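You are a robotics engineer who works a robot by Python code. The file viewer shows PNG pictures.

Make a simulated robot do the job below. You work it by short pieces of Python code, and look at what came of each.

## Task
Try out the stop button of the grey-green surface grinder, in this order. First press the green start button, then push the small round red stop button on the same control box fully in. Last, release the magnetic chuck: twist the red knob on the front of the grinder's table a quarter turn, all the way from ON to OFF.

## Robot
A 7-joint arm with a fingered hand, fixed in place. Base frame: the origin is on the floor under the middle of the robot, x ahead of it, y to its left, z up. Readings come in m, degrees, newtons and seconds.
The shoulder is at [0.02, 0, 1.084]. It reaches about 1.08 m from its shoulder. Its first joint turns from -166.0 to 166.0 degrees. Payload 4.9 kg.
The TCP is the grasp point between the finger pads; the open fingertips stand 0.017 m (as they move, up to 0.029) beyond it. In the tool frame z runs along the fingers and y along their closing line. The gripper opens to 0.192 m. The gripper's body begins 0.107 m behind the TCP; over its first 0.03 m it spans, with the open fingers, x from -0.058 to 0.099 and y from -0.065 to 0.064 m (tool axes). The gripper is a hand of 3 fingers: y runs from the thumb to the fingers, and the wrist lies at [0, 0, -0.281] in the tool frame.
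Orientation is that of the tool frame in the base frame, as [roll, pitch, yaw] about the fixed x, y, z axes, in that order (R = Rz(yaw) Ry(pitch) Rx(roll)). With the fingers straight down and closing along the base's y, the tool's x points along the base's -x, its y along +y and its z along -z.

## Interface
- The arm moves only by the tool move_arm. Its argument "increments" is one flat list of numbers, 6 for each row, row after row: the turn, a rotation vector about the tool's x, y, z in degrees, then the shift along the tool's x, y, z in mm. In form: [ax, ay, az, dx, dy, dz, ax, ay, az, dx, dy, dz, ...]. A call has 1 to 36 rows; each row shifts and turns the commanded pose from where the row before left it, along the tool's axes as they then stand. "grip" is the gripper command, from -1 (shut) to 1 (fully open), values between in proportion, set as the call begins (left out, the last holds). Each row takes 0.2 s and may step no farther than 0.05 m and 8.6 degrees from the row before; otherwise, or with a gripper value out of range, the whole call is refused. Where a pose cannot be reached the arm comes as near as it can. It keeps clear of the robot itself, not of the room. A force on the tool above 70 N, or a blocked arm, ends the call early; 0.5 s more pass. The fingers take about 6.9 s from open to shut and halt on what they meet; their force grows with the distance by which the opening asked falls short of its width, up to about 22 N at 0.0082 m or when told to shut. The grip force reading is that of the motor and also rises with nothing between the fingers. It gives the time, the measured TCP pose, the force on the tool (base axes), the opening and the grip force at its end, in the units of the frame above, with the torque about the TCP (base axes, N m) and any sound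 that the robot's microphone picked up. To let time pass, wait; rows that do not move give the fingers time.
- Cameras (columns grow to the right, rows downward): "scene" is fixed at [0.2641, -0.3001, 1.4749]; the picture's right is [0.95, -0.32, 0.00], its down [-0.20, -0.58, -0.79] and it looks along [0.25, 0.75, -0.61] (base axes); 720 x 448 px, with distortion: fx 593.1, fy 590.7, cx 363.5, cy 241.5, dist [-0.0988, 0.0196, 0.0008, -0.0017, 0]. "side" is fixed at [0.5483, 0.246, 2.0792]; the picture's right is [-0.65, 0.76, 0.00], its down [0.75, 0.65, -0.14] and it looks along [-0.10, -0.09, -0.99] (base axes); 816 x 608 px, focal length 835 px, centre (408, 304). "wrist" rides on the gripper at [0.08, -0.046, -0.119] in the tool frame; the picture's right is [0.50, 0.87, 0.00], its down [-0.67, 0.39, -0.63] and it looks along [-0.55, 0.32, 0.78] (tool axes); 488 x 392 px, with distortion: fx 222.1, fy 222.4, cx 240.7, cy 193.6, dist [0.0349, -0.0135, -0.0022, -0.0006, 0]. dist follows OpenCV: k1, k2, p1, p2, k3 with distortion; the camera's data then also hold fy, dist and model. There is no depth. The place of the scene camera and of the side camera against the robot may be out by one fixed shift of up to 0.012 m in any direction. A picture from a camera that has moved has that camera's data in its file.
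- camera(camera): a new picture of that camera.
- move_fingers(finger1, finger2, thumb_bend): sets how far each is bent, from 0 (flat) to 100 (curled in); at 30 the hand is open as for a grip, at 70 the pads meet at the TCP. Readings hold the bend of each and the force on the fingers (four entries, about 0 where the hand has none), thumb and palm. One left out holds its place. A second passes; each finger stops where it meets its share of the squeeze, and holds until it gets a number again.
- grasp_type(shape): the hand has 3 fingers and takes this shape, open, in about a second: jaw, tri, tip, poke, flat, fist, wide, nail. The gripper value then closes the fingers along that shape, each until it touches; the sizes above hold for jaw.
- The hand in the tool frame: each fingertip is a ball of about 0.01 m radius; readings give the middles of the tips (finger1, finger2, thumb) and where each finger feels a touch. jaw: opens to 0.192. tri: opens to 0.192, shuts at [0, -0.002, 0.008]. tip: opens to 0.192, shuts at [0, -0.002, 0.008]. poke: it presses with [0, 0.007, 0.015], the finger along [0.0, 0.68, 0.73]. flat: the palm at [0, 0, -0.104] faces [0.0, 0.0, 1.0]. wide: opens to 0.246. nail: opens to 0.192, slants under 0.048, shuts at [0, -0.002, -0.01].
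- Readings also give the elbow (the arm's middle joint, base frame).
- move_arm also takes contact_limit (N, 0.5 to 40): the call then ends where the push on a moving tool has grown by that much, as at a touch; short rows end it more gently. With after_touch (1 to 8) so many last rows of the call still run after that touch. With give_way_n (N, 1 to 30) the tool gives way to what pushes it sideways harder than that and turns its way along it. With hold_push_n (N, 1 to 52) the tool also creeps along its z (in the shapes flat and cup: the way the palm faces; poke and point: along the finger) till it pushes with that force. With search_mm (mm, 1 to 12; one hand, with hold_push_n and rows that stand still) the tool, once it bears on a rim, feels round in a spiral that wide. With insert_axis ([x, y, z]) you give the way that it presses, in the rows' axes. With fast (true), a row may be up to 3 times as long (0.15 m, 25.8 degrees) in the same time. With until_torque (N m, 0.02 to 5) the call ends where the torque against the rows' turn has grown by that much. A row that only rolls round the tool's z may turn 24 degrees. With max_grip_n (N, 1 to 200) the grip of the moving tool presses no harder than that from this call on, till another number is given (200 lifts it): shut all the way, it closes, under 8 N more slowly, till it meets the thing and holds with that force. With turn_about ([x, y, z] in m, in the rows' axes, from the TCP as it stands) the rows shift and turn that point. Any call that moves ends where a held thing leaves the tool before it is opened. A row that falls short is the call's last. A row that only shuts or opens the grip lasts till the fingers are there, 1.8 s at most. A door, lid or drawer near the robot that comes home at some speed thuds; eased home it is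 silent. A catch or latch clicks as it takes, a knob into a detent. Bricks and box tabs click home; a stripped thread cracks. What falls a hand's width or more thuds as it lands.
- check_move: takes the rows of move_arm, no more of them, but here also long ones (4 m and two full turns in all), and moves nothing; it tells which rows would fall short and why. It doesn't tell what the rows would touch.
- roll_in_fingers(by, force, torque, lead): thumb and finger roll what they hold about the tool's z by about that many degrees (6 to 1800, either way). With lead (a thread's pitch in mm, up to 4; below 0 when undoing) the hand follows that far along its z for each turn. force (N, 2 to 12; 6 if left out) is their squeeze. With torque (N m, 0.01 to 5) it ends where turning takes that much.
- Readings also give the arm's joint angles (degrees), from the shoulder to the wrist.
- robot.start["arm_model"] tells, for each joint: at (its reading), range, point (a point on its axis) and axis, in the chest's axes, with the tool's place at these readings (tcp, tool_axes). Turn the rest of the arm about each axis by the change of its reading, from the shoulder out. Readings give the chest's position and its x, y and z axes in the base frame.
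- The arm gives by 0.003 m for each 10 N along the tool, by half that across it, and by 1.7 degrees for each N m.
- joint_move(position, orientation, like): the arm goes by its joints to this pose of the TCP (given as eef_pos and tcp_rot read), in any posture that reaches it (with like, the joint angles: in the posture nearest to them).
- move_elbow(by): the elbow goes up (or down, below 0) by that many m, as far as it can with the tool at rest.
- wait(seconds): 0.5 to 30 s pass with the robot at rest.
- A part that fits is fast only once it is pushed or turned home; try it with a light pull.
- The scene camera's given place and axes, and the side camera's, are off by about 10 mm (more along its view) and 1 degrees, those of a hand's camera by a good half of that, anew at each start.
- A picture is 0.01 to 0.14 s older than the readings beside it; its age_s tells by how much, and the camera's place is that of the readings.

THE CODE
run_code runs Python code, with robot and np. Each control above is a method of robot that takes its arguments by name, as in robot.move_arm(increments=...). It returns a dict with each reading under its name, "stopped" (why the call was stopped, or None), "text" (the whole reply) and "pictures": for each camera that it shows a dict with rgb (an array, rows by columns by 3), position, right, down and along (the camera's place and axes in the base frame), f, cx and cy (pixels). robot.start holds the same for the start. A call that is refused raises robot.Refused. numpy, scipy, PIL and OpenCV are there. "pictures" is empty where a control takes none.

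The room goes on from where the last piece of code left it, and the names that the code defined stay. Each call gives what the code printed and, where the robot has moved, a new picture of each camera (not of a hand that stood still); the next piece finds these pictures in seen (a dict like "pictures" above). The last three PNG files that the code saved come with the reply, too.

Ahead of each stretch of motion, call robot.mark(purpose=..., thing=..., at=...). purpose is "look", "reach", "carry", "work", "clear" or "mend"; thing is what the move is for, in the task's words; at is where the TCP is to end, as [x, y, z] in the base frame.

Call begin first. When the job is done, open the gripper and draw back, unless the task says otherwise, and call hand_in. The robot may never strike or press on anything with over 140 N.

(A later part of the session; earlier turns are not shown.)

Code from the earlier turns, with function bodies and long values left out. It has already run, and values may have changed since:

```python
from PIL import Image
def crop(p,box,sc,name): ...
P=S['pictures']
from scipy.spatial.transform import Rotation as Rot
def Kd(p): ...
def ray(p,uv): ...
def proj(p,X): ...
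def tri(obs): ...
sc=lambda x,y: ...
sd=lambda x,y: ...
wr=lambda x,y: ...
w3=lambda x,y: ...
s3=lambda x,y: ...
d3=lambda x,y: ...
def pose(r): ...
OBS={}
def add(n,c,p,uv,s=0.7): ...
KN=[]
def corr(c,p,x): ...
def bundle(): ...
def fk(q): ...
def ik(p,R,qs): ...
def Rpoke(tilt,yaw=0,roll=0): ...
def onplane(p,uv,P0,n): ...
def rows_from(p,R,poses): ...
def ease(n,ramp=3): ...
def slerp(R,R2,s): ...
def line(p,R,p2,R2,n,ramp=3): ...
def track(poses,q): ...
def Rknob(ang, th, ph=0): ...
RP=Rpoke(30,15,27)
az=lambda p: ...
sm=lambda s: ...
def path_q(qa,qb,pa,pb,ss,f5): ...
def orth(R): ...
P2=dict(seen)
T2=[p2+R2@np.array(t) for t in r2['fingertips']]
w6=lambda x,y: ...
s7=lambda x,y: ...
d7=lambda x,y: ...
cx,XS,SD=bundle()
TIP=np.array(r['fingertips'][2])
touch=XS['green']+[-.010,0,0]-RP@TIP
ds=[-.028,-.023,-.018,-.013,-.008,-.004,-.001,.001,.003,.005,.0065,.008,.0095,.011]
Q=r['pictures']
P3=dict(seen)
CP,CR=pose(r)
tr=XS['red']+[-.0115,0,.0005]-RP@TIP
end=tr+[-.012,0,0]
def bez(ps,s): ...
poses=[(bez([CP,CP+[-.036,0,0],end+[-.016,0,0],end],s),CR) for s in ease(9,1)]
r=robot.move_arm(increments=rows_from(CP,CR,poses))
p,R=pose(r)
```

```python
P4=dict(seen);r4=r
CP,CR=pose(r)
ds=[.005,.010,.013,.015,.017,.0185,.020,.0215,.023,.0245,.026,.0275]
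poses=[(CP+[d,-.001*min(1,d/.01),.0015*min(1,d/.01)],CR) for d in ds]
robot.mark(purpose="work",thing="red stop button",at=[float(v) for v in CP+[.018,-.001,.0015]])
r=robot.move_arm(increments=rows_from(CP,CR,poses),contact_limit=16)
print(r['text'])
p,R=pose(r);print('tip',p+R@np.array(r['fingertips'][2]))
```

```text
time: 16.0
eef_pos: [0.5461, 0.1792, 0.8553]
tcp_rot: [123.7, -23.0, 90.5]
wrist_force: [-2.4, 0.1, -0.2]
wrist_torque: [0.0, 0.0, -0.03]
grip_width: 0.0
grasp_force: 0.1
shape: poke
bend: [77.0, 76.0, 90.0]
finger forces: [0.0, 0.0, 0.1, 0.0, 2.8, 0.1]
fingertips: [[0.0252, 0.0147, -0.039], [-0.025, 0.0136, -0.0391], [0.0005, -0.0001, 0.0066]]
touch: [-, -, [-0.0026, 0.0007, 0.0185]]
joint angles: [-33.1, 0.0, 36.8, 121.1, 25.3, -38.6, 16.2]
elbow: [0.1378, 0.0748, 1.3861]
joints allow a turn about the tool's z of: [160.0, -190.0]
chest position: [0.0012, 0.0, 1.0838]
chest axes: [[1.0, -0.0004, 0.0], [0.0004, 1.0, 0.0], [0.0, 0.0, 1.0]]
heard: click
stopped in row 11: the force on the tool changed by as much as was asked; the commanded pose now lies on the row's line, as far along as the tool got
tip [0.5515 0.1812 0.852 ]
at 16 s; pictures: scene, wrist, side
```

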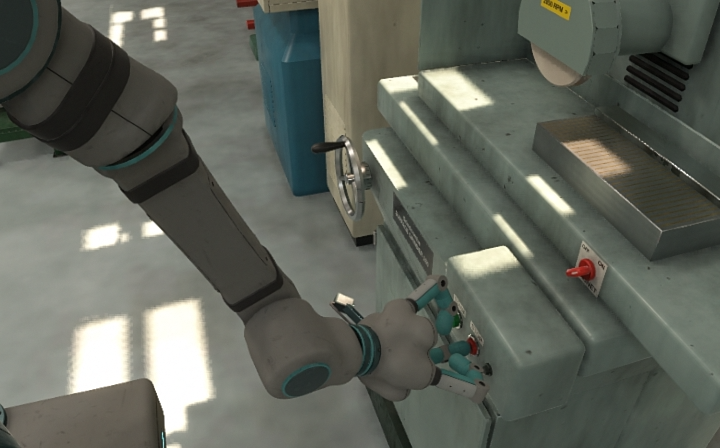

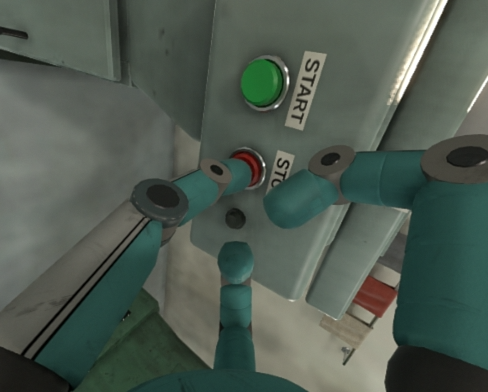

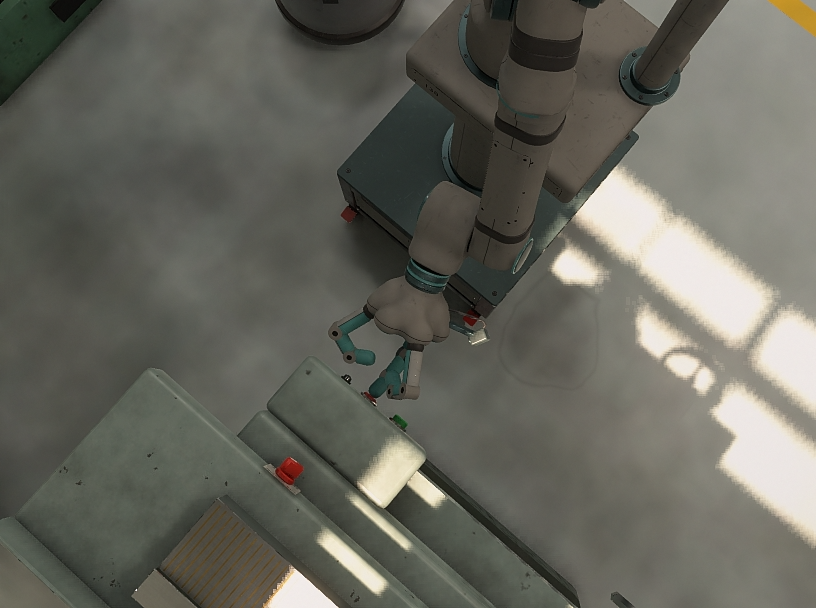

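```python
P5=dict(seen);r5=r
crop(P5['side'],(310,320,460,440),7,'b.png')
w10=lambda x,y:(320+x/10-.5,180+y/10-.5)
for n,uv in {'knobmark':(520,588),'plateON':(636,700),'plateBR':(175,510),'plateOFF':(863,315)}.items(): add(n,'wrist',P3['wrist'],w10(*uv),0.6)
cx,XS,SD=bundle()
for n in list(XS)[:8]: print(n,XS[n])
pw=corr('wrist',P3['wrist'],cx);ex=np.array([1.,0,0])
xf=XS['knobmark'][0]+.0003
for n,uv in {'c1':(420,440),'c2':(476,422),'c3':(510,640),'c4':(570,630),'m1':(497,540),'m2':(545,637)}.items(): print(n,onplane(pw,w10(*uv),np.array([xf,0,0]),ex))
for uv in [(355,430),(643,460),(495,322),(440,535)]: print('disc',onplane(pw,w10(*uv),np.array([.712,0,0]),ex))
print('plate centre',(XS['plateOFF']+XS['plateBR'])/2)
ps=corr('side',P['side'],cx);ez=np.array([0,0,1.])
for uv,z in [((128,650),.96),((212,722),.96),((195,585),.968),((270,642),.953),((160,650),.972),((218,697),.953)]: print('side',onplane(ps,sd(*uv),np.array([0,0,z]),ez))
for uv in [(420,152),(820,500),(190,190),(770,725),(250,490)]: print('box',onplane(ps,sd(*uv),np.array([0,0,.912]),ez))
crop(P['side'],(255,445,315,500),16,'a.png')
crop(P['scene'],(555,235,615,300),14,'c.png')
```

```text
cost 15.834723064336188 192 max 1.5104024131530722
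green [0.5572 0.2381 0.8509]
red [0.5574 0.1828 0.8502]
lamp [0.5604 0.1388 0.8526]
plateON [0.7167 0.1431 0.9873]
plateOFF [0.7167 0.1982 0.9871]
plateBR [0.7165 0.1429 0.9327]
knobmark [0.6878 0.1652 0.965 ]
boxspot [0.5911 0.0984 0.9198]
c1 [0.6881 0.1776 0.9499]
c2 [0.6881 0.182  0.954 ]
c3 [0.6881 0.1585 0.967 ]
c4 [0.6881 0.1625 0.9715]
m1 [0.6881 0.1695 0.9612]
m2 [0.6881 0.1605 0.9698]
disc [0.712  0.1652 0.9466]
disc [0.712  0.1748 0.9748]
disc [0.712  0.1848 0.9547]
disc [0.712  0.1561 0.9601]
plate centre [0.7166 0.1706 0.9599]
side [0.7139 0.1558 0.96  ]
side [0.7134 0.185  0.96  ]
side [0.6888 0.1587 0.968 ]
side [0.689  0.1825 0.953 ]
side [0.7067 0.1632 0.972 ]
side [0.7086 0.1815 0.953 ]
box [0.5664 0.1228 0.912 ]
box [0.5668 0.2698 0.912 ]
box [0.6161 0.081  0.912 ]
box [0.6219 0.2989 0.912 ]
box [0.667  0.1485 0.912 ]
at 16 s; pictures: b.png, a.png, c.png
```

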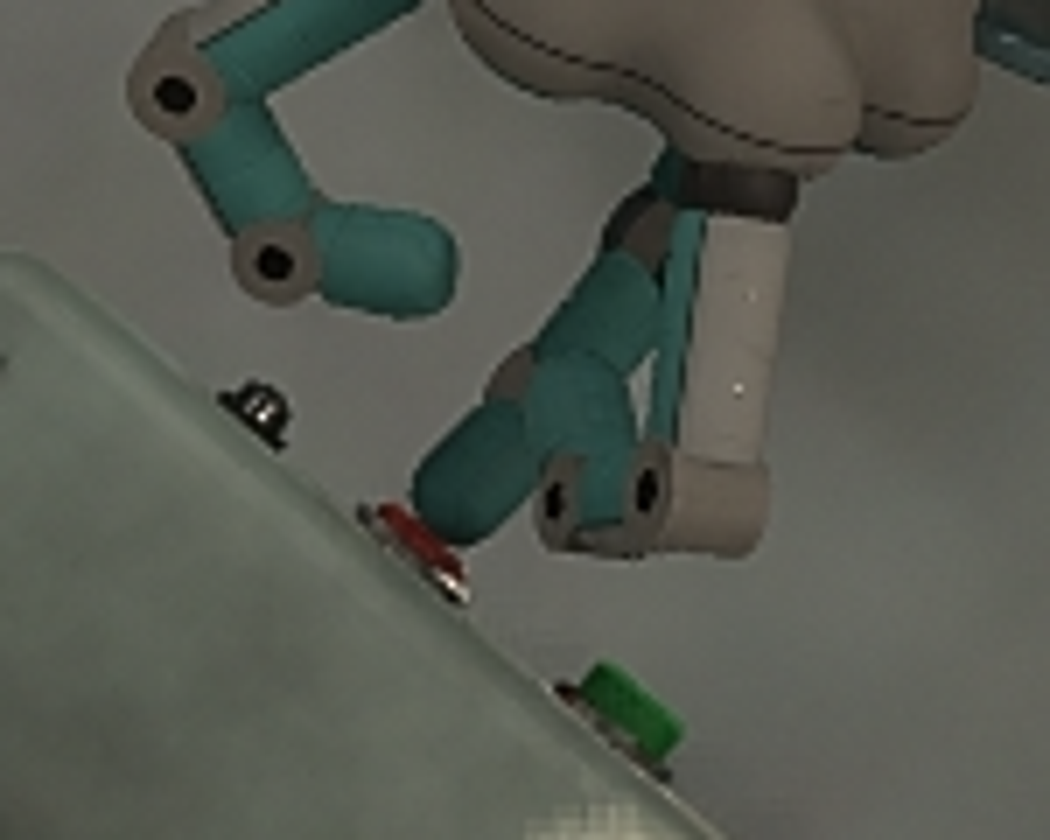

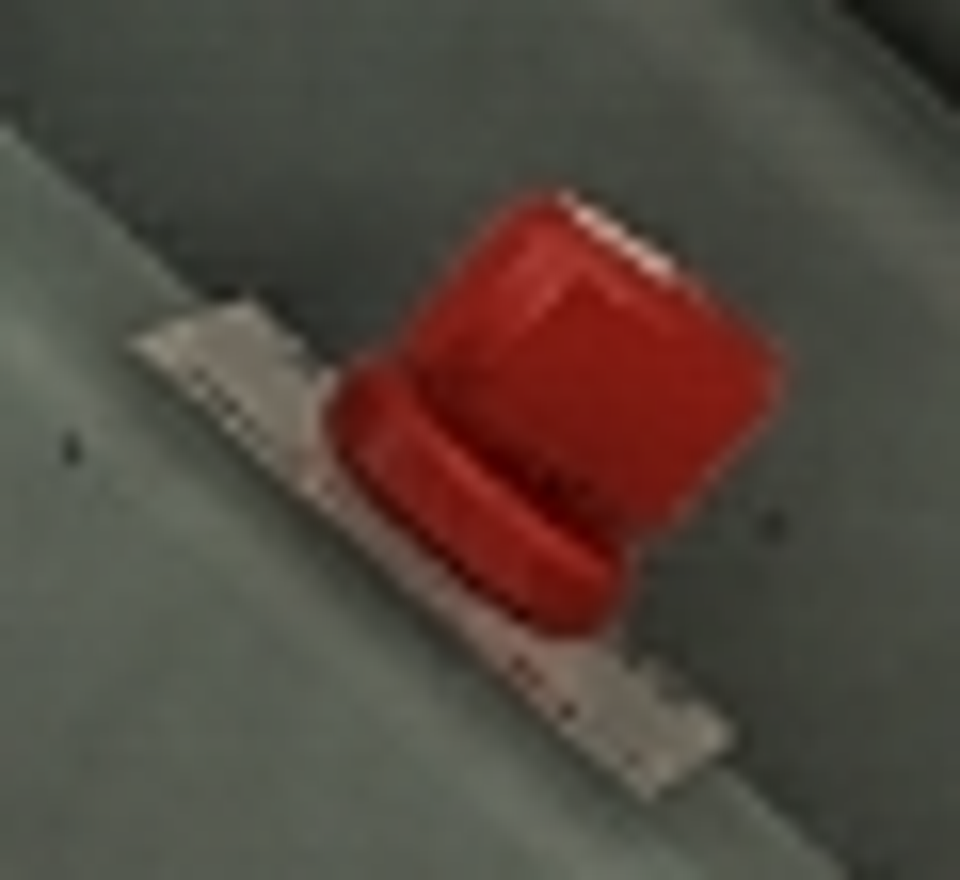

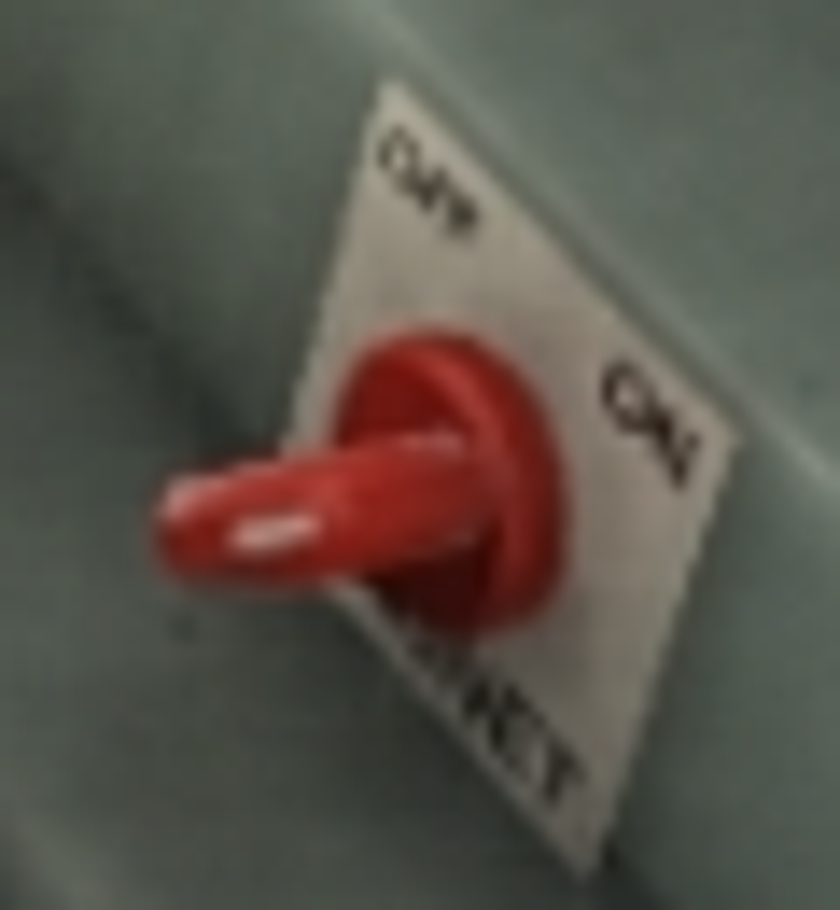

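```python
psc=corr('scene',P['scene'],cx)
print('saddle corner',tri([(psc,s3(760,720)),(ps,d3(487,258))]))
print('saddle light',tri([(psc,s3(580,468)),(ps,d3(742,497))]),tri([(psc,s3(475,342)),(ps,d3(926,660))]))
def sdbox(X,lo,hi,rr):
    lo=np.array(lo)+rr;hi=np.array(hi)-rr
    d=np.maximum(lo-X,X-hi)
    return np.linalg.norm(np.maximum(d,0),axis=-1)+np.minimum(d.max(-1),0)-rr
OBST={'box':([.5665,.081,.78],[.667,.299,.920],.006),'saddle':([.660,.075,.85],[1,.9,.921],.004),'table':([.717,-.05,.92],[1,.9,.99],.003),
'chuck':([.771,.13,.98],[.93,.43,1.04],.001),'btn':([.557,.13,.838],[.57,.25,.862],.001)}
DIRS=[np.array([.864,.504,0]),np.array([-.864,.504,0]),np.array([0,-1.,0])]
def hand(fs):
    X=[];rad=[];nm=[]
    for i,(u,js) in enumerate(zip(DIRS,fs)):
        js=[u*a+ez*b for a,b in js]
        for k,(a,b) in enumerate(zip(js,js[1:])):
            for s in np.linspace(0,1,6): X.append(a+(b-a)*s);rad.append([.0135,.0125,.011][k]);nm.append(f'f{i}l{k}')
    for z in(-.11,-.125,-.14,-.16):
        for a in np.radians(np.arange(0,360,15)): X.append([.059*np.cos(a),.059*np.sin(a),z]);rad.append(.006);nm.append('body')
    X.append([.085,-.049,-.125]);rad.append(.02);nm.append('cam')
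    return np.array(X),np.array(rad),nm
def clear(H,p,R,skip=()):
    X=p+H[0]@R.T;best=(9,)
    for k,o in OBST.items():
        if k in skip: continue
        d=sdbox(X,*o)-H[1];i=d.argmin()
        if d[i]<best[0]: best=(round(float(d[i]),4),k,H[2][i])
    return best
curl=[(.048,-.11),(.083,-.055),(.053,-.028),(.029,-.039)]
HP=hand([curl,curl,[(.048,-.11),(.04,-.046),(.018,-.011),(0,.008)]])
CP,CR=pose(r)
print(clear(HP,CP,CR))
Rk=Rknob(-45,32)
mid=np.array([.512,.172,.925]);Rm=slerp(CR,Rk,.3)
poses=[(bez([CP,CP+[-.035,0,0],mid+[-.008,0,-.04],mid],s),slerp(CR,Rm,s**1.7)) for s in ease(9,1)]
for (p,R),(q,e) in zip(poses,track(poses,np.array(r['joint angles']))): print(p,clear(HP,p,R),q.round())
inc=rows_from(CP,CR,poses)
a=np.array(inc).reshape(-1,6);print(np.linalg.norm(a[:,:3],axis=1).round(1),np.linalg.norm(a[:,3:],axis=1).round())
j=[(.048,-.11),(.057,-.045),(.043,-.008),(.028,.016)]
print(clear(hand([j]*3),mid,Rm))
print(robot.check_move(increments=inc)['text'])
```

```text
saddle corner (array([0.6777, 0.0898, 0.9197]), [0.3, 0.3])
saddle light (array([0.6817, 0.249 , 0.9291]), [0.7, 0.7]) (array([0.6824, 0.3578, 0.9284]), [1.1, 1.1])
(-0.0067, 'btn', 'f2l2')
[0.5399 0.1791 0.8556] (-0.0005, 'btn', 'f2l2') [-34.  -1.  37. 122.  26. -39.  17.]
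[0.5293 0.1785 0.8583] (0.0101, 'btn', 'f2l2') [-34.  -2.  37. 124.  26. -39.  18.]
[0.5211 0.1775 0.8634] (0.0183, 'btn', 'f2l2') [-35.  -4.  37. 125.  27. -39.  21.]
[0.5151 0.1763 0.8707] (0.0247, 'btn', 'f2l2') [-35.  -6.  37. 127.  26. -38.  24.]
[0.5112 0.1749 0.88  ] (0.0309, 'btn', 'f2l2') [-35.  -9.  36. 128.  26. -37.  28.]
[0.5093 0.1737 0.8911] (0.0375, 'btn', 'f2l2') [-34. -11.  36. 130.  25. -35.  33.]
[0.5092 0.1727 0.9037] (0.0398, 'box', 'f2l2') [-34. -13.  35. 131.  24. -33.  39.]
[0.5107 0.1721 0.9176] (0.0383, 'box', 'f2l2') [-33. -16.  34. 131.  23. -31.  45.]
[0.512 0.172 0.925] (0.0374, 'box', 'f2l2') [-32. -17.  34. 131.  22. -30.  49.]
[0.3 1.6 2.6 3.5 4.3 5.  5.7 6.3 3.4] [ 6. 11. 10. 10. 10. 11. 13. 14.  7.]
(0.0265, 'box', 'f0l2')
every row is in reach
fingertips at the last pose, as now bent (base frame): [[0.493, 0.165, 0.97], [0.48, 0.136, 0.932], [0.517, 0.174, 0.923]]
at 16 s; pictures: scene, wrist, side
```

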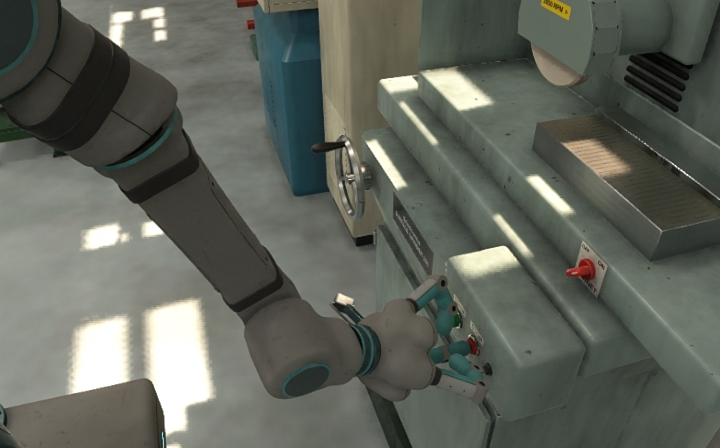

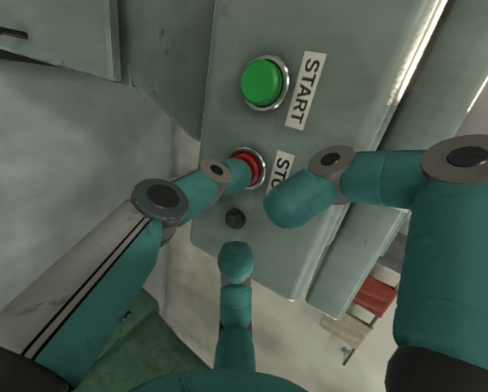

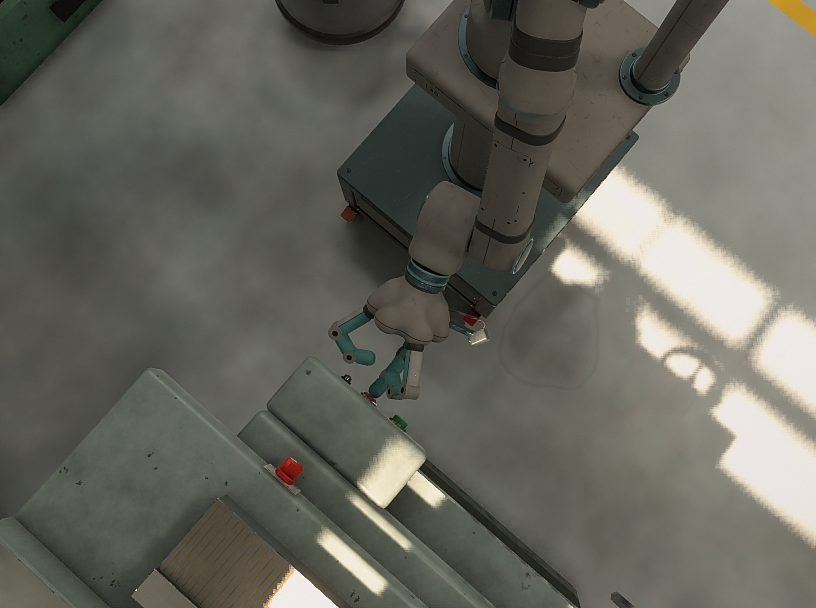

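```python
OBST['saddle']=([.670,.083,.85],[1,.9,.930],.008)
robot.mark(purpose="clear",thing="red stop button",at=[float(v) for v in mid])
r=robot.move_arm(increments=inc)
print(r['stopped'],r['eef_pos'])
robot.mark(purpose="reach",thing="red knob of the magnetic chuck",at=[0.685,0.168,0.963])
r=robot.move_fingers(finger1=62,finger2=62,thumb_bend=62)
print(r['text'])
```

```text
None [0.5123, 0.1728, 0.9254]
time: 19.6
eef_pos: [0.5124, 0.1727, 0.9251]
tcp_rot: [139.9, -50.0, 67.1]
wrist_force: [-0.8, -0.9, 0.5]
mean force: [0.18, 0.02, -0.16]
wrist_torque: [-0.01, -0.01, 0.04]
grip_width: 0.0443
grasp_force: 0.1
shape: fingers
bend: [81.0, 80.0, 33.0]
finger forces: [0.1, 0.0, 0.0, 0.1, 0.0, 0.1]
fingertips: [[0.0088, 0.0046, -0.0306], [-0.0111, 0.0053, -0.0305], [0.0004, -0.0325, 0.0139]]
joint angles: [-32.4, -17.2, 34.6, 131.3, 22.6, -30.6, 48.3]
elbow: [0.0528, 0.0208, 1.4178]
chest position: [0.0012, 0.0, 1.0838]
chest axes: [[1.0, -0.0004, 0.0], [0.0004, 1.0, 0.0], [0.0, 0.0, 1.0]]
at 20 s; pictures: scene, wrist, side
```

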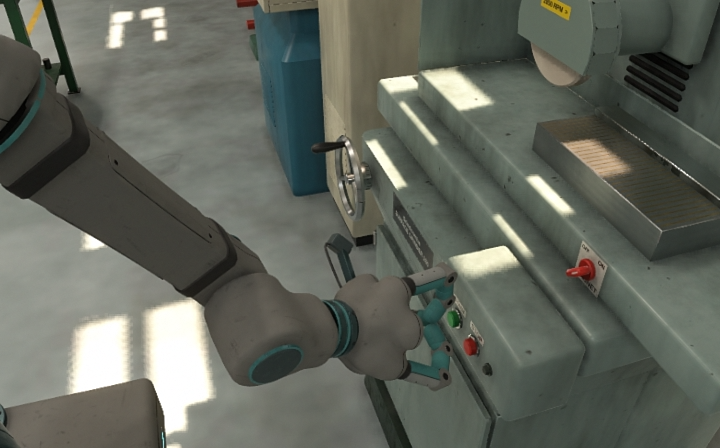

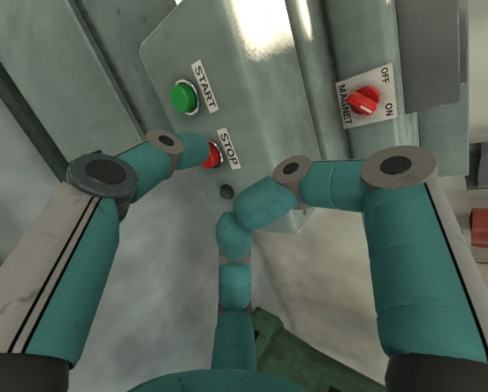

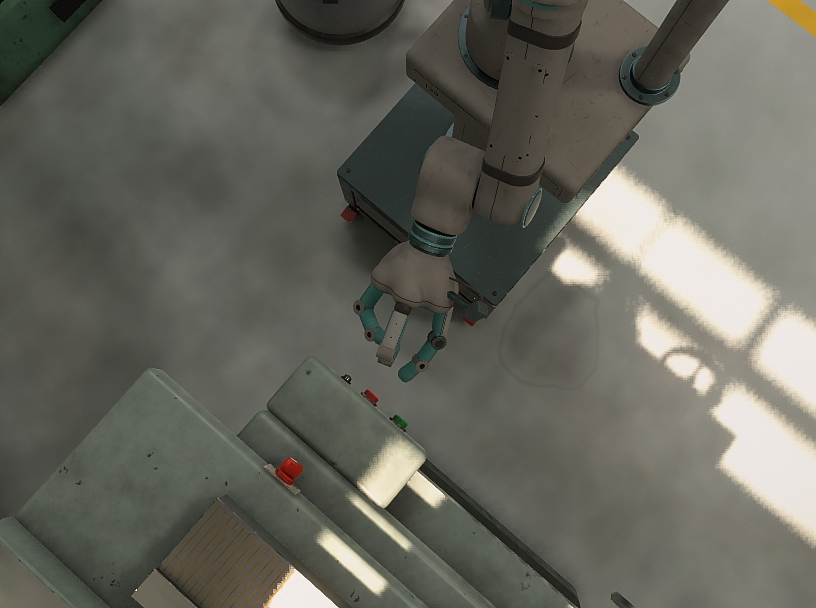

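```python
P6=dict(seen);r6=r
c=robot.camera(camera='wrist');print(c['text'])
r=robot.wait(seconds=0.5);print(r['text'])
```

```text
taken
time: 20.1
eef_pos: [0.5124, 0.1727, 0.9251]
tcp_rot: [139.9, -50.0, 67.1]
wrist_force: [0.1, 0.1, 1.0]
mean force: [-0.04, 0.11, -0.32]
wrist_torque: [0.01, 0.0, 0.01]
grip_width: 0.042
grasp_force: 0.1
shape: fingers
bend: [79.0, 78.0, 33.0]
finger forces: [0.0, 0.0, 0.0, 0.1, 0.1, 0.0]
fingertips: [[0.0091, 0.0026, -0.0244], [-0.0099, 0.0043, -0.0221], [0.0002, -0.0387, 0.0132]]
joint angles: [-32.4, -17.2, 34.6, 131.3, 22.6, -30.6, 48.3]
elbow: [0.0528, 0.0208, 1.4178]
chest position: [0.0012, 0.0, 1.0838]
chest axes: [[1.0, -0.0004, 0.0], [0.0004, 1.0, 0.0], [0.0, 0.0, 1.0]]
at 20 s; pictures: scene, wrist, side
```

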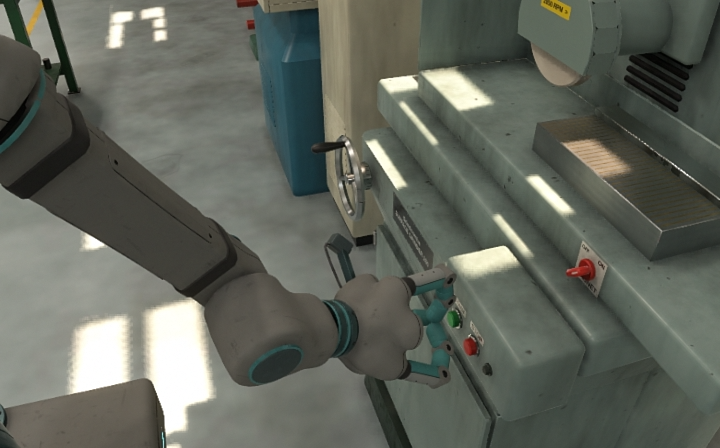

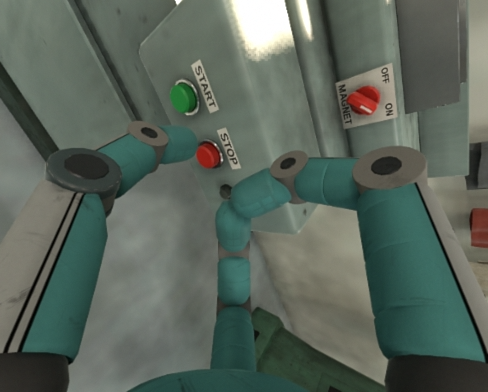

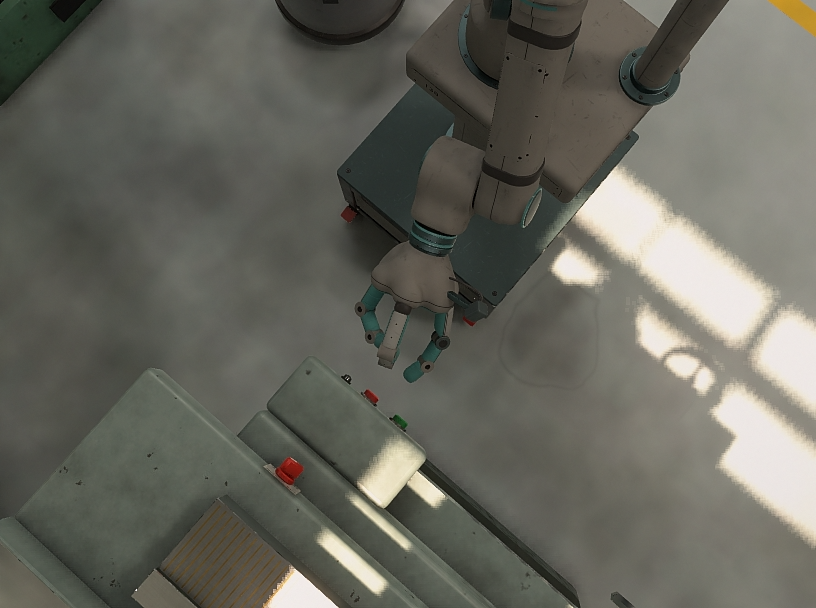

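```python
KA=np.array([0.688,0.1704,0.9602])   # axis at the blade's front
def fing(rt):
    # joints of a finger with its tip at radius rt (angles between open and shut)
    L=[.065,.0405,.0277];ao=np.radians([35.6,20,12.5]);as_=np.radians([1.7,-25.8,-53.3])
    best=None
    for s in np.linspace(-.1,1,221):
        a=as_+(ao-as_)*s;js=np.vstack([[.048,-.11],np.array([.048,-.11])+np.cumsum(np.stack([np.sin(a),np.cos(a)],1)*np.array(L)[:,None],0)])
        if best is None or abs(js[-1,0]-rt)<abs(best[-1,0]-rt): best=js
    return best
print(fing(.018),fing(.03))
def Kf(ang): # knob frame: x along blade (pointer), y blade normal, z into the machine
    return Rknob(ang,0)
def grasp(alpha,dd,psi,depth=.0095,D=.0300):
    # finger1 centre at 'depth', thumb dd shallower; pinch line alpha off the blade's normal; psi: lean about that line
    off=D*np.tan(np.radians(alpha))
    f1=np.array([off/2+.002,D/2,depth]);th=np.array([-off/2+.002,-D/2,depth-dd])
    u=f1-th;Ln=np.linalg.norm(u);u/=Ln;rt=Ln/1.734
    z=ez-u*u[2];z/=np.linalg.norm(z);z=Rot.from_rotvec(-u*np.radians(psi)).apply(z)
    ut=DIRS[0]-DIRS[2];ut/=np.linalg.norm(ut)
    R=np.stack([u,np.cross(z,u),z],1)@np.stack([ut,np.cross(ez,ut),ez],1).T
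    js=fing(rt);p=f1-R@(DIRS[0]*rt+ez*js[-1,1])
    return p,R,rt,js
for alpha,dd in[(30,0),(25,.003),(20,0),(20,.003),(15,.003)]:
  for psi in(25,30,35,40,45):
    p,R,rt,js=grasp(alpha,dd,psi);H=hand([js]*3)
    f2=p+R@(DIRS[1]*rt+ez*js[-1,1])
    print(alpha,dd,psi,round(rt,4),(f2*1000).round(1),[clear(H,KA+Kf(a)@p,Kf(a)@R,skip=('table',))[::2] for a in(-45,-25,0,25,50)])
```

```text
[[ 0.048  -0.11  ]
 [ 0.0534 -0.0452]
 [ 0.0384 -0.0076]
 [ 0.018   0.0112]] [[ 0.048  -0.11  ]
 [ 0.0583 -0.0458]
 [ 0.0474 -0.0068]
 [ 0.03    0.0147]]
30 0 25 0.02 [-21.4  13.7  -3.2] [(-0.0088, 'f1l2'), (-0.0092, 'f1l2'), (-0.0051, 'f1l2'), (0.001, 'f2l1'), (-0.0157, 'body')]
30 0 30 0.02 [-20.4  13.1  -5.5] [(-0.0059, 'f1l2'), (-0.0062, 'f1l2'), (-0.0026, 'f1l2'), (0.0017, 'f2l1'), (-0.0138, 'body')]
30 0 35 0.02 [-19.2  12.4  -7.7] [(-0.0037, 'f1l2'), (-0.004, 'f1l2'), (-0.0005, 'f1l2'), (0.0022, 'f2l1'), (-0.0145, 'f2l1')]
30 0 40 0.02 [-17.8  11.6  -9.7] [(-0.0015, 'f1l2'), (-0.0017, 'f1l2'), (0.0015, 'f1l2'), (0.0027, 'f2l1'), (-0.0146, 'f2l1')]
30 0 45 0.02 [-16.3  10.7 -11.7] [(0.0003, 'f1l2'), (0.0001, 'f1l2'), (0.0031, 'f1l2'), (0.003, 'f2l1'), (-0.0155, 'f2l1')]
25 0.003 25 0.0192 [-21.1  12.1  -4.1] [(-0.0075, 'f1l2'), (-0.0081, 'f1l2'), (-0.0044, 'f1l2'), (0.0038, 'f1l2'), (-0.0081, 'f2l1')]
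25 0.003 30 0.0192 [-19.9  11.8  -6.3] [(-0.0047, 'f1l2'), (-0.0052, 'f1l2'), (-0.0017, 'f1l2'), (0.0056, 'f1l2'), (-0.0083, 'f2l1')]
25 0.003 35 0.0192 [-18.6  11.4  -8.4] [(-0.0027, 'f1l2'), (-0.003, 'f1l2'), (0.0003, 'f1l2'), (0.0065, 'f2l1'), (-0.0084, 'f2l1')]
25 0.003 40 0.0192 [-17.2  10.9 -10.4] [(-0.0005, 'f1l2'), (-0.0008, 'f1l2'), (0.0022, 'f1l2'), (0.0069, 'f2l1'), (-0.0083, 'f2l1')]
25 0.003 45 0.0192 [-15.6  10.4 -12.2] [(0.0011, 'f1l2'), (0.001, 'f1l2'), (0.0039, 'f1l2'), (0.0072, 'f2l1'), (-0.0086, 'f2l1')]
20 0 25 0.0184 [-21.5   8.7  -2.2] [(-0.0057, 'f1l2'), (-0.0079, 'f1l2'), (-0.006, 'f1l2'), (0.0005, 'f1l2'), (-0.0081, 'body')]
20 0 30 0.0184 [-20.4   8.3  -4.3] [(-0.0033, 'f1l2'), (-0.0052, 'f1l2'), (-0.0035, 'f1l2'), (0.0025, 'f1l2'), (-0.0073, 'f2l1')]
20 0 35 0.0184 [-19.2   7.8  -6.3] [(-0.0009, 'f1l2'), (-0.0026, 'f1l2'), (-0.001, 'f1l2'), (0.0043, 'f1l2'), (-0.0071, 'f2l1')]
20 0 40 0.0184 [-17.8   7.3  -8.2] [(0.0011, 'f1l2'), (-0.0004, 'f1l2'), (0.0011, 'f1l2'), (0.0059, 'f1l2'), (-0.0066, 'f2l1')]
20 0 45 0.0184 [-16.3   6.8 -10. ] [(0.0028, 'f1l2'), (0.0015, 'f1l2'), (0.0029, 'f1l2'), (0.0073, 'f1l2'), (-0.0063, 'f2l1')]
20 0.003 25 0.0185 [-21.2   9.7  -3.6] [(-0.0063, 'f1l2'), (-0.0077, 'f1l2'), (-0.005, 'f1l2'), (0.0022, 'f1l2'), (-0.0055, 'f2l1')]
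20 0.003 30 0.0185 [-20.1   9.5  -5.8] [(-0.0037, 'f1l2'), (-0.0049, 'f1l2'), (-0.0023, 'f1l2'), (0.0043, 'f1l2'), (-0.0053, 'f2l1')]
20 0.003 35 0.0185 [-18.8   9.3  -7.8] [(-0.0016, 'f1l2'), (-0.0026, 'f1l2'), (-0.0002, 'f1l2'), (0.0059, 'f1l2'), (-0.0051, 'f2l1')]
20 0.003 40 0.0185 [-17.3   8.9  -9.7] [(0.0005, 'f1l2'), (-0.0003, 'f1l2'), (0.0019, 'f1l2'), (0.0073, 'f1l2'), (-0.005, 'f2l1')]
20 0.003 45 0.0185 [-15.7   8.5 -11.5] [(0.0021, 'f1l2'), (0.0014, 'f1l2'), (0.0035, 'f1l2'), (0.0086, 'f1l2'), (-0.0049, 'f2l1')]
15 0.003 25 0.018 [-21.3   7.5  -3.3] [(-0.0049, 'f1l2'), (-0.0071, 'f1l2'), (-0.0055, 'f1l2'), (0.0008, 'f1l2'), (-0.0027, 'f2l1')]
15 0.003 30 0.018 [-20.2   7.4  -5.4] [(-0.0026, 'f1l2'), (-0.0044, 'f1l2'), (-0.0028, 'f1l2'), (0.003, 'f1l2'), (-0.0024, 'f2l1')]
15 0.003 35 0.018 [-18.9   7.3  -7.4] [(-0.0004, 'f1l2'), (-0.0021, 'f1l2'), (-0.0005, 'f1l2'), (0.0047, 'f1l2'), (-0.0022, 'f2l1')]
15 0.003 40 0.018 [-17.5   7.1  -9.2] [(0.0015, 'f1l2'), (0.0001, 'f1l2'), (0.0017, 'f1l2'), (0.0063, 'f1l2'), (-0.002, 'f2l1')]
15 0.003 45 0.018 [-15.9   6.8 -11. ] [(0.0031, 'f1l2'), (0.0019, 'f1l2'), (0.0033, 'f1l2'), (0.0077, 'f1l2'), (-0.0019, 'f2l1')]
at 20 s; pictures: none, as the robot has not moved
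```

```python
from PIL import ImageDraw
def over(c,p,box,scl,name,lines):
    pc=corr(c,p,cx)
    im=Image.fromarray(np.clip(np.asarray(p['rgb'])*1.3,0,255).astype(np.uint8)).crop(box);im=im.resize((im.width*scl,im.height*scl),Image.BICUBIC);d=ImageDraw.Draw(im)
    for a,b,col in lines:
        for s in np.linspace(0,1,15):
            uv=(proj(pc,np.array(a)+(np.array(b)-np.array(a))*s)+.5-box[:2])*scl
            d.ellipse([uv[0]-1.5,uv[1]-1.5,uv[0]+1.5,uv[1]+1.5],fill=col)
    im.save(name)
L=[([.717,.08,.92],[.717,.3,.92],'yellow'),([.717,-.04,.93],[.717,.3,.93],'red'),([.57,.084,.917],[.717,.084,.917],'yellow'),([.667,.084,.927],[.717,.084,.927],'red'),([.67,.084,.917],[.67,.3,.917],'yellow'),([.67,.084,.927],[.67,.3,.927],'red')]
over('wrist',P6['wrist'],(240,20,420,250),5,'a.png',L)
over('wrist',P3['wrist'],(250,190,420,360),6,'b.png',L)
over('scene',P['scene'],(520,230,700,400),6,'c.png',L)
```

```text
at 20 s; pictures: a.png, b.png, c.png
```

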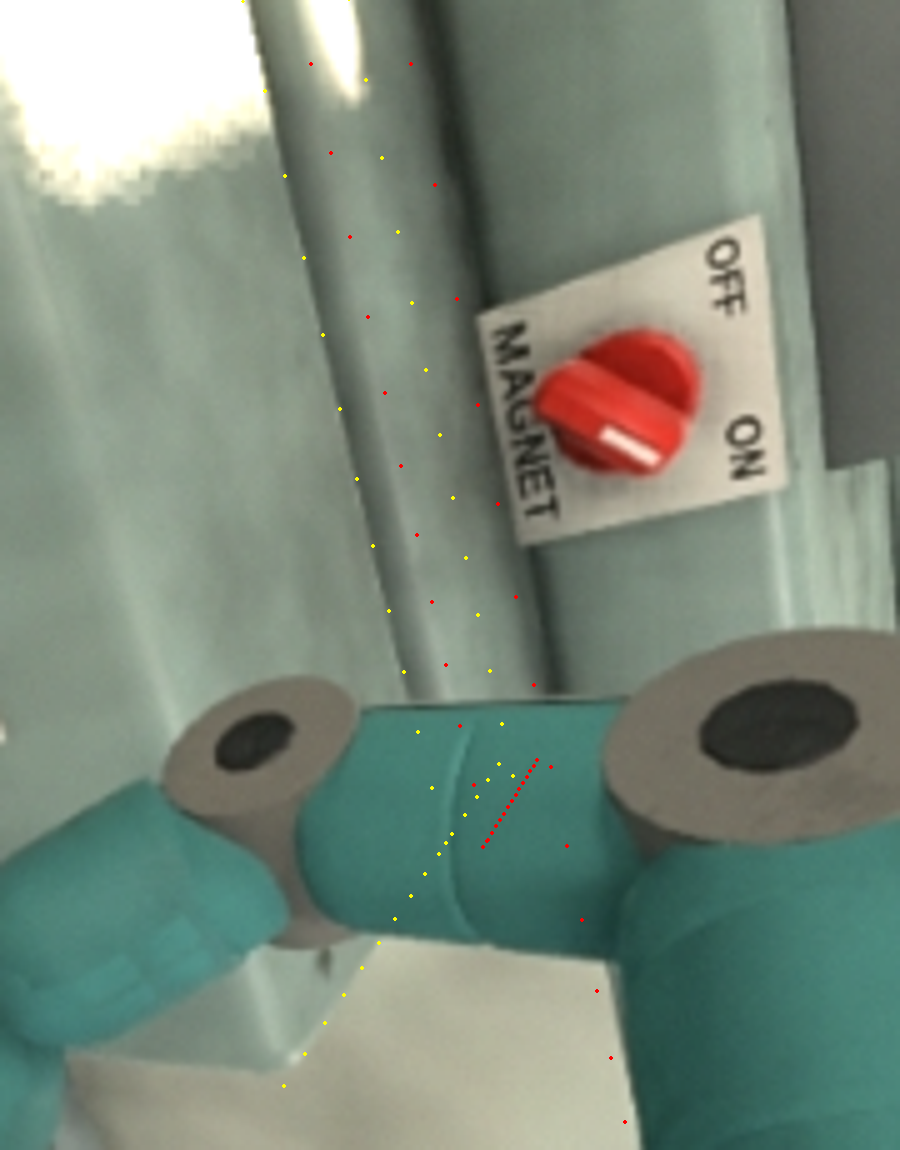

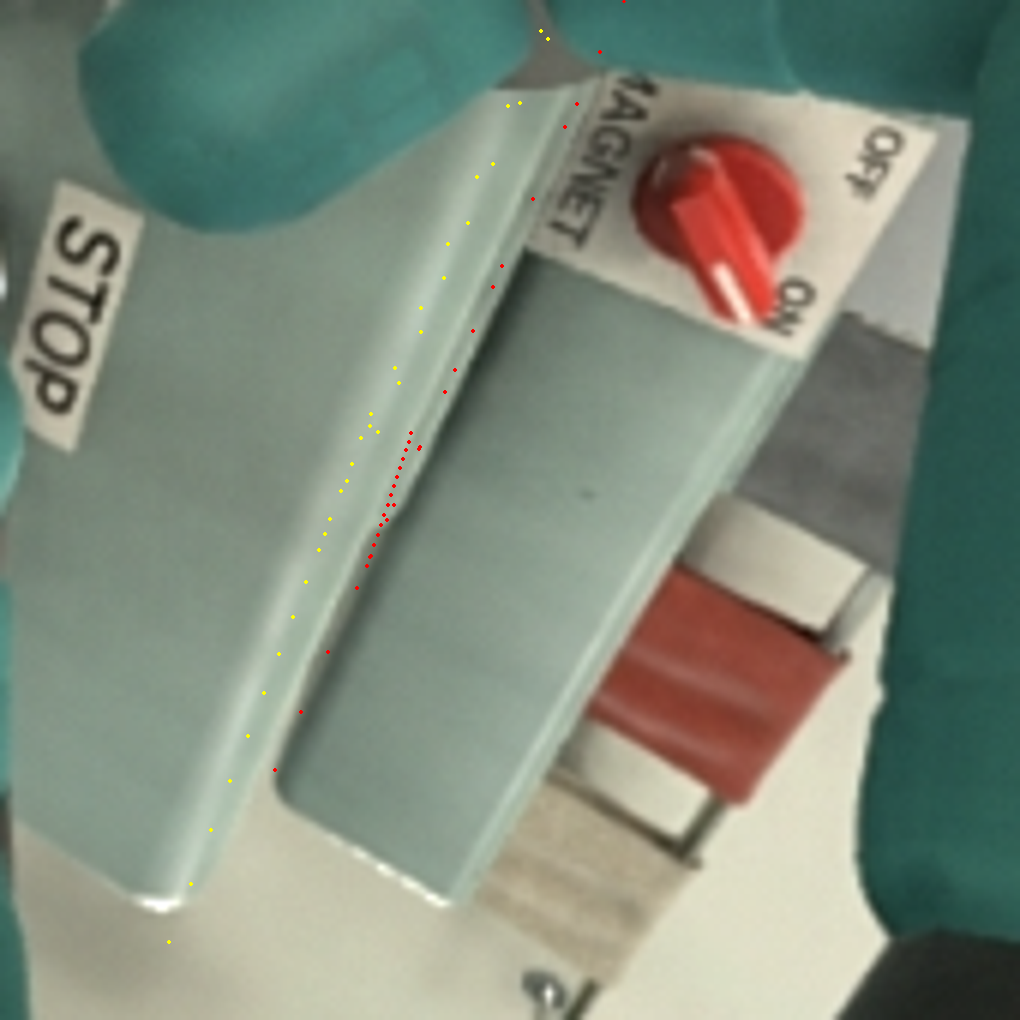

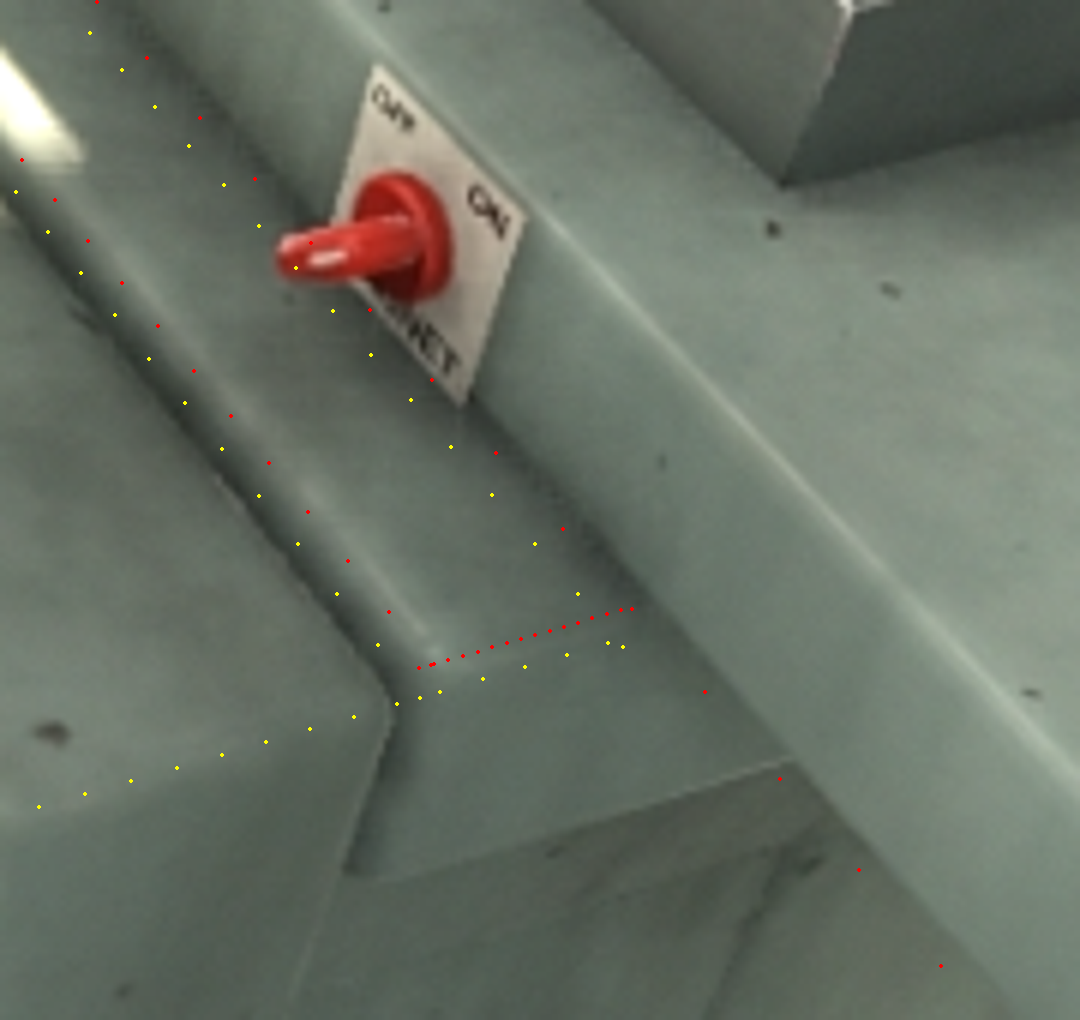

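```python
OBST['saddle']=([.667,.081,.85],[1,.9,.930],.004)
def grasp(alpha,dd,psi,a1=.009,depth=.0085,D=.0315):
    off=D*np.tan(np.radians(alpha))
    f1=np.array([a1,D/2,depth]);th=np.array([a1-off,-D/2,depth-dd])
    u=f1-th;Ln=np.linalg.norm(u);u/=Ln;rt=Ln/1.734
    z=ez-u*u[2];z/=np.linalg.norm(z);z=Rot.from_rotvec(-u*np.radians(psi)).apply(z)
    ut=DIRS[0]-DIRS[2];ut/=np.linalg.norm(ut)
    R=np.stack([u,np.cross(z,u),z],1)@np.stack([ut,np.cross(ez,ut),ez],1).T
    js=fing(rt);p=f1-R@(DIRS[0]*rt+ez*js[-1,1])
    return p,R,rt,js
angs=(-45,-25,0,25,50)
for alpha,dd in[(20,.002),(15,.002),(10,.002),(5,0)]:
  for psi in(50,55,60,65,70):
    p,R,rt,js=grasp(alpha,dd,psi);H=hand([js]*3);Ho=hand([fing(.027),js,fing(.027)])
    tr_=track([(KA+Kf(a)@p,Kf(a)@R) for a in range(-45,51,5)],np.array([-10,10,20,90,60,25,60.]))
    print(alpha,dd,psi,[round(clear(H,KA+Kf(a)@p,Kf(a)@R,skip=('table',))[0]*1000) for a in angs],'open',[round(clear(Ho,KA+Kf(a)@p,Kf(a)@R)[0]*1000) for a in(-45,48)],[tuple(tr_[i][0][4:].round().astype(int).tolist()) for i in(0,3,6,9,14,19)],round(max(e for q,e in tr_),1))
```

```text
20 0.002 50 [4, 3, 5, 10, -5] open [4, -8] [(54, 15, 91), (-28, 9, 168), (-41, 28, 172), (-50, 43, 172), (-65, 61, 171), (-78, 77, 167)] 0.0
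20 0.002 55 [6, 5, 7, 10, -5] open [4, -8] [(43, 21, 101), (-8, 16, 148), (-39, 26, 172), (-47, 43, 172), (-61, 64, 172), (-74, 80, 168)] 0.0
20 0.002 60 [8, 8, 9, 10, -5] open [4, -8] [(37, 28, 107), (0, 25, 139), (-30, 31, 163), (-45, 43, 172), (-58, 66, 172), (-71, 83, 169)] 0.0
20 0.002 65 [10, 10, 12, 10, -5] open [3, -8] [(34, 35, 110), (4, 33, 135), (-22, 38, 155), (-38, 49, 166), (-54, 68, 171), (-67, 86, 170)] 0.0
20 0.002 70 [12, 12, 14, 10, -5] open [1, -9] [(31, 42, 112), (6, 41, 133), (-16, 46, 150), (-32, 55, 160), (-49, 73, 167), (-63, 91, 166)] 0.0
15 0.002 50 [6, 5, 7, 10, -1] open [4, -4] [(67, 20, 79), (2, 7, 139), (-38, 22, 172), (-47, 38, 172), (-62, 58, 172), (-75, 74, 168)] 0.0
15 0.002 55 [8, 7, 9, 12, -1] open [4, -4] [(55, 25, 90), (10, 16, 131), (-34, 21, 169), (-45, 38, 172), (-59, 60, 172), (-72, 77, 169)] 0.0
15 0.002 60 [10, 9, 11, 13, -1] open [4, -4] [(48, 31, 98), (13, 25, 128), (-21, 28, 157), (-41, 39, 170), (-55, 62, 172), (-68, 80, 170)] 0.0
15 0.002 65 [11, 12, 13, 13, -1] open [2, -4] [(43, 37, 102), (14, 33, 127), (-14, 36, 149), (-33, 45, 163), (-51, 64, 171), (-64, 83, 170)] 0.0
15 0.002 70 [13, 14, 15, 13, -1] open [0, -4] [(39, 44, 106), (14, 41, 126), (-9, 44, 145), (-27, 52, 157), (-46, 70, 166), (-60, 88, 167)] 0.0
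10 0.002 50 [8, 7, 8, 11, 3] open [4, 1] [(76, 25, 72), (34, 11, 109), (-35, 15, 172), (-44, 33, 172), (-59, 54, 172), (-73, 71, 169)] 0.0
10 0.002 55 [10, 9, 10, 13, 3] open [4, 1] [(65, 29, 82), (28, 18, 114), (-23, 18, 160), (-42, 32, 172), (-56, 56, 172), (-69, 74, 170)] 0.0
10 0.002 60 [11, 11, 12, 14, 3] open [4, 0] [(57, 34, 90), (25, 26, 117), (-11, 26, 149), (-36, 35, 167), (-53, 58, 172), (-66, 76, 171)] 0.0
10 0.002 65 [13, 13, 14, 16, 3] open [2, 0] [(51, 40, 96), (24, 34, 118), (-6, 34, 143), (-28, 42, 159), (-48, 60, 170), (-62, 79, 170)] 0.0
10 0.002 70 [14, 15, 16, 16, 3] open [0, 0] [(46, 46, 100), (23, 41, 119), (-2, 42, 139), (-22, 49, 154), (-43, 66, 165), (-58, 84, 167)] 0.0
5 0 50 [11, 10, 10, 11, 7] open [4, 4] [(79, 27, 74), (43, 13, 105), (-30, 14, 172), (-39, 35, 172), (-55, 55, 172), (-70, 71, 170)] 3.6
5 0 55 [13, 11, 11, 13, 7] open [4, 4] [(69, 31, 84), (36, 20, 112), (-16, 17, 158), (-37, 33, 172), (-52, 57, 172), (-67, 74, 171)] 0.0
5 0 60 [14, 13, 13, 14, 8] open [4, 4] [(61, 36, 91), (32, 27, 115), (-5, 25, 147), (-32, 33, 169), (-49, 58, 172), (-63, 76, 171)] 0.0
5 0 65 [14, 15, 15, 16, 8] open [3, 3] [(56, 42, 96), (30, 35, 117), (1, 34, 142), (-23, 40, 160), (-46, 59, 172), (-59, 79, 172)] 0.0
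5 0 70 [14, 17, 18, 18, 7] open [2, 2] [(51, 48, 100), (29, 42, 118), (4, 41, 138), (-17, 47, 154), (-40, 64, 168), (-56, 82, 171)] 0.0
at 20 s; pictures: none, as the robot has not moved
```

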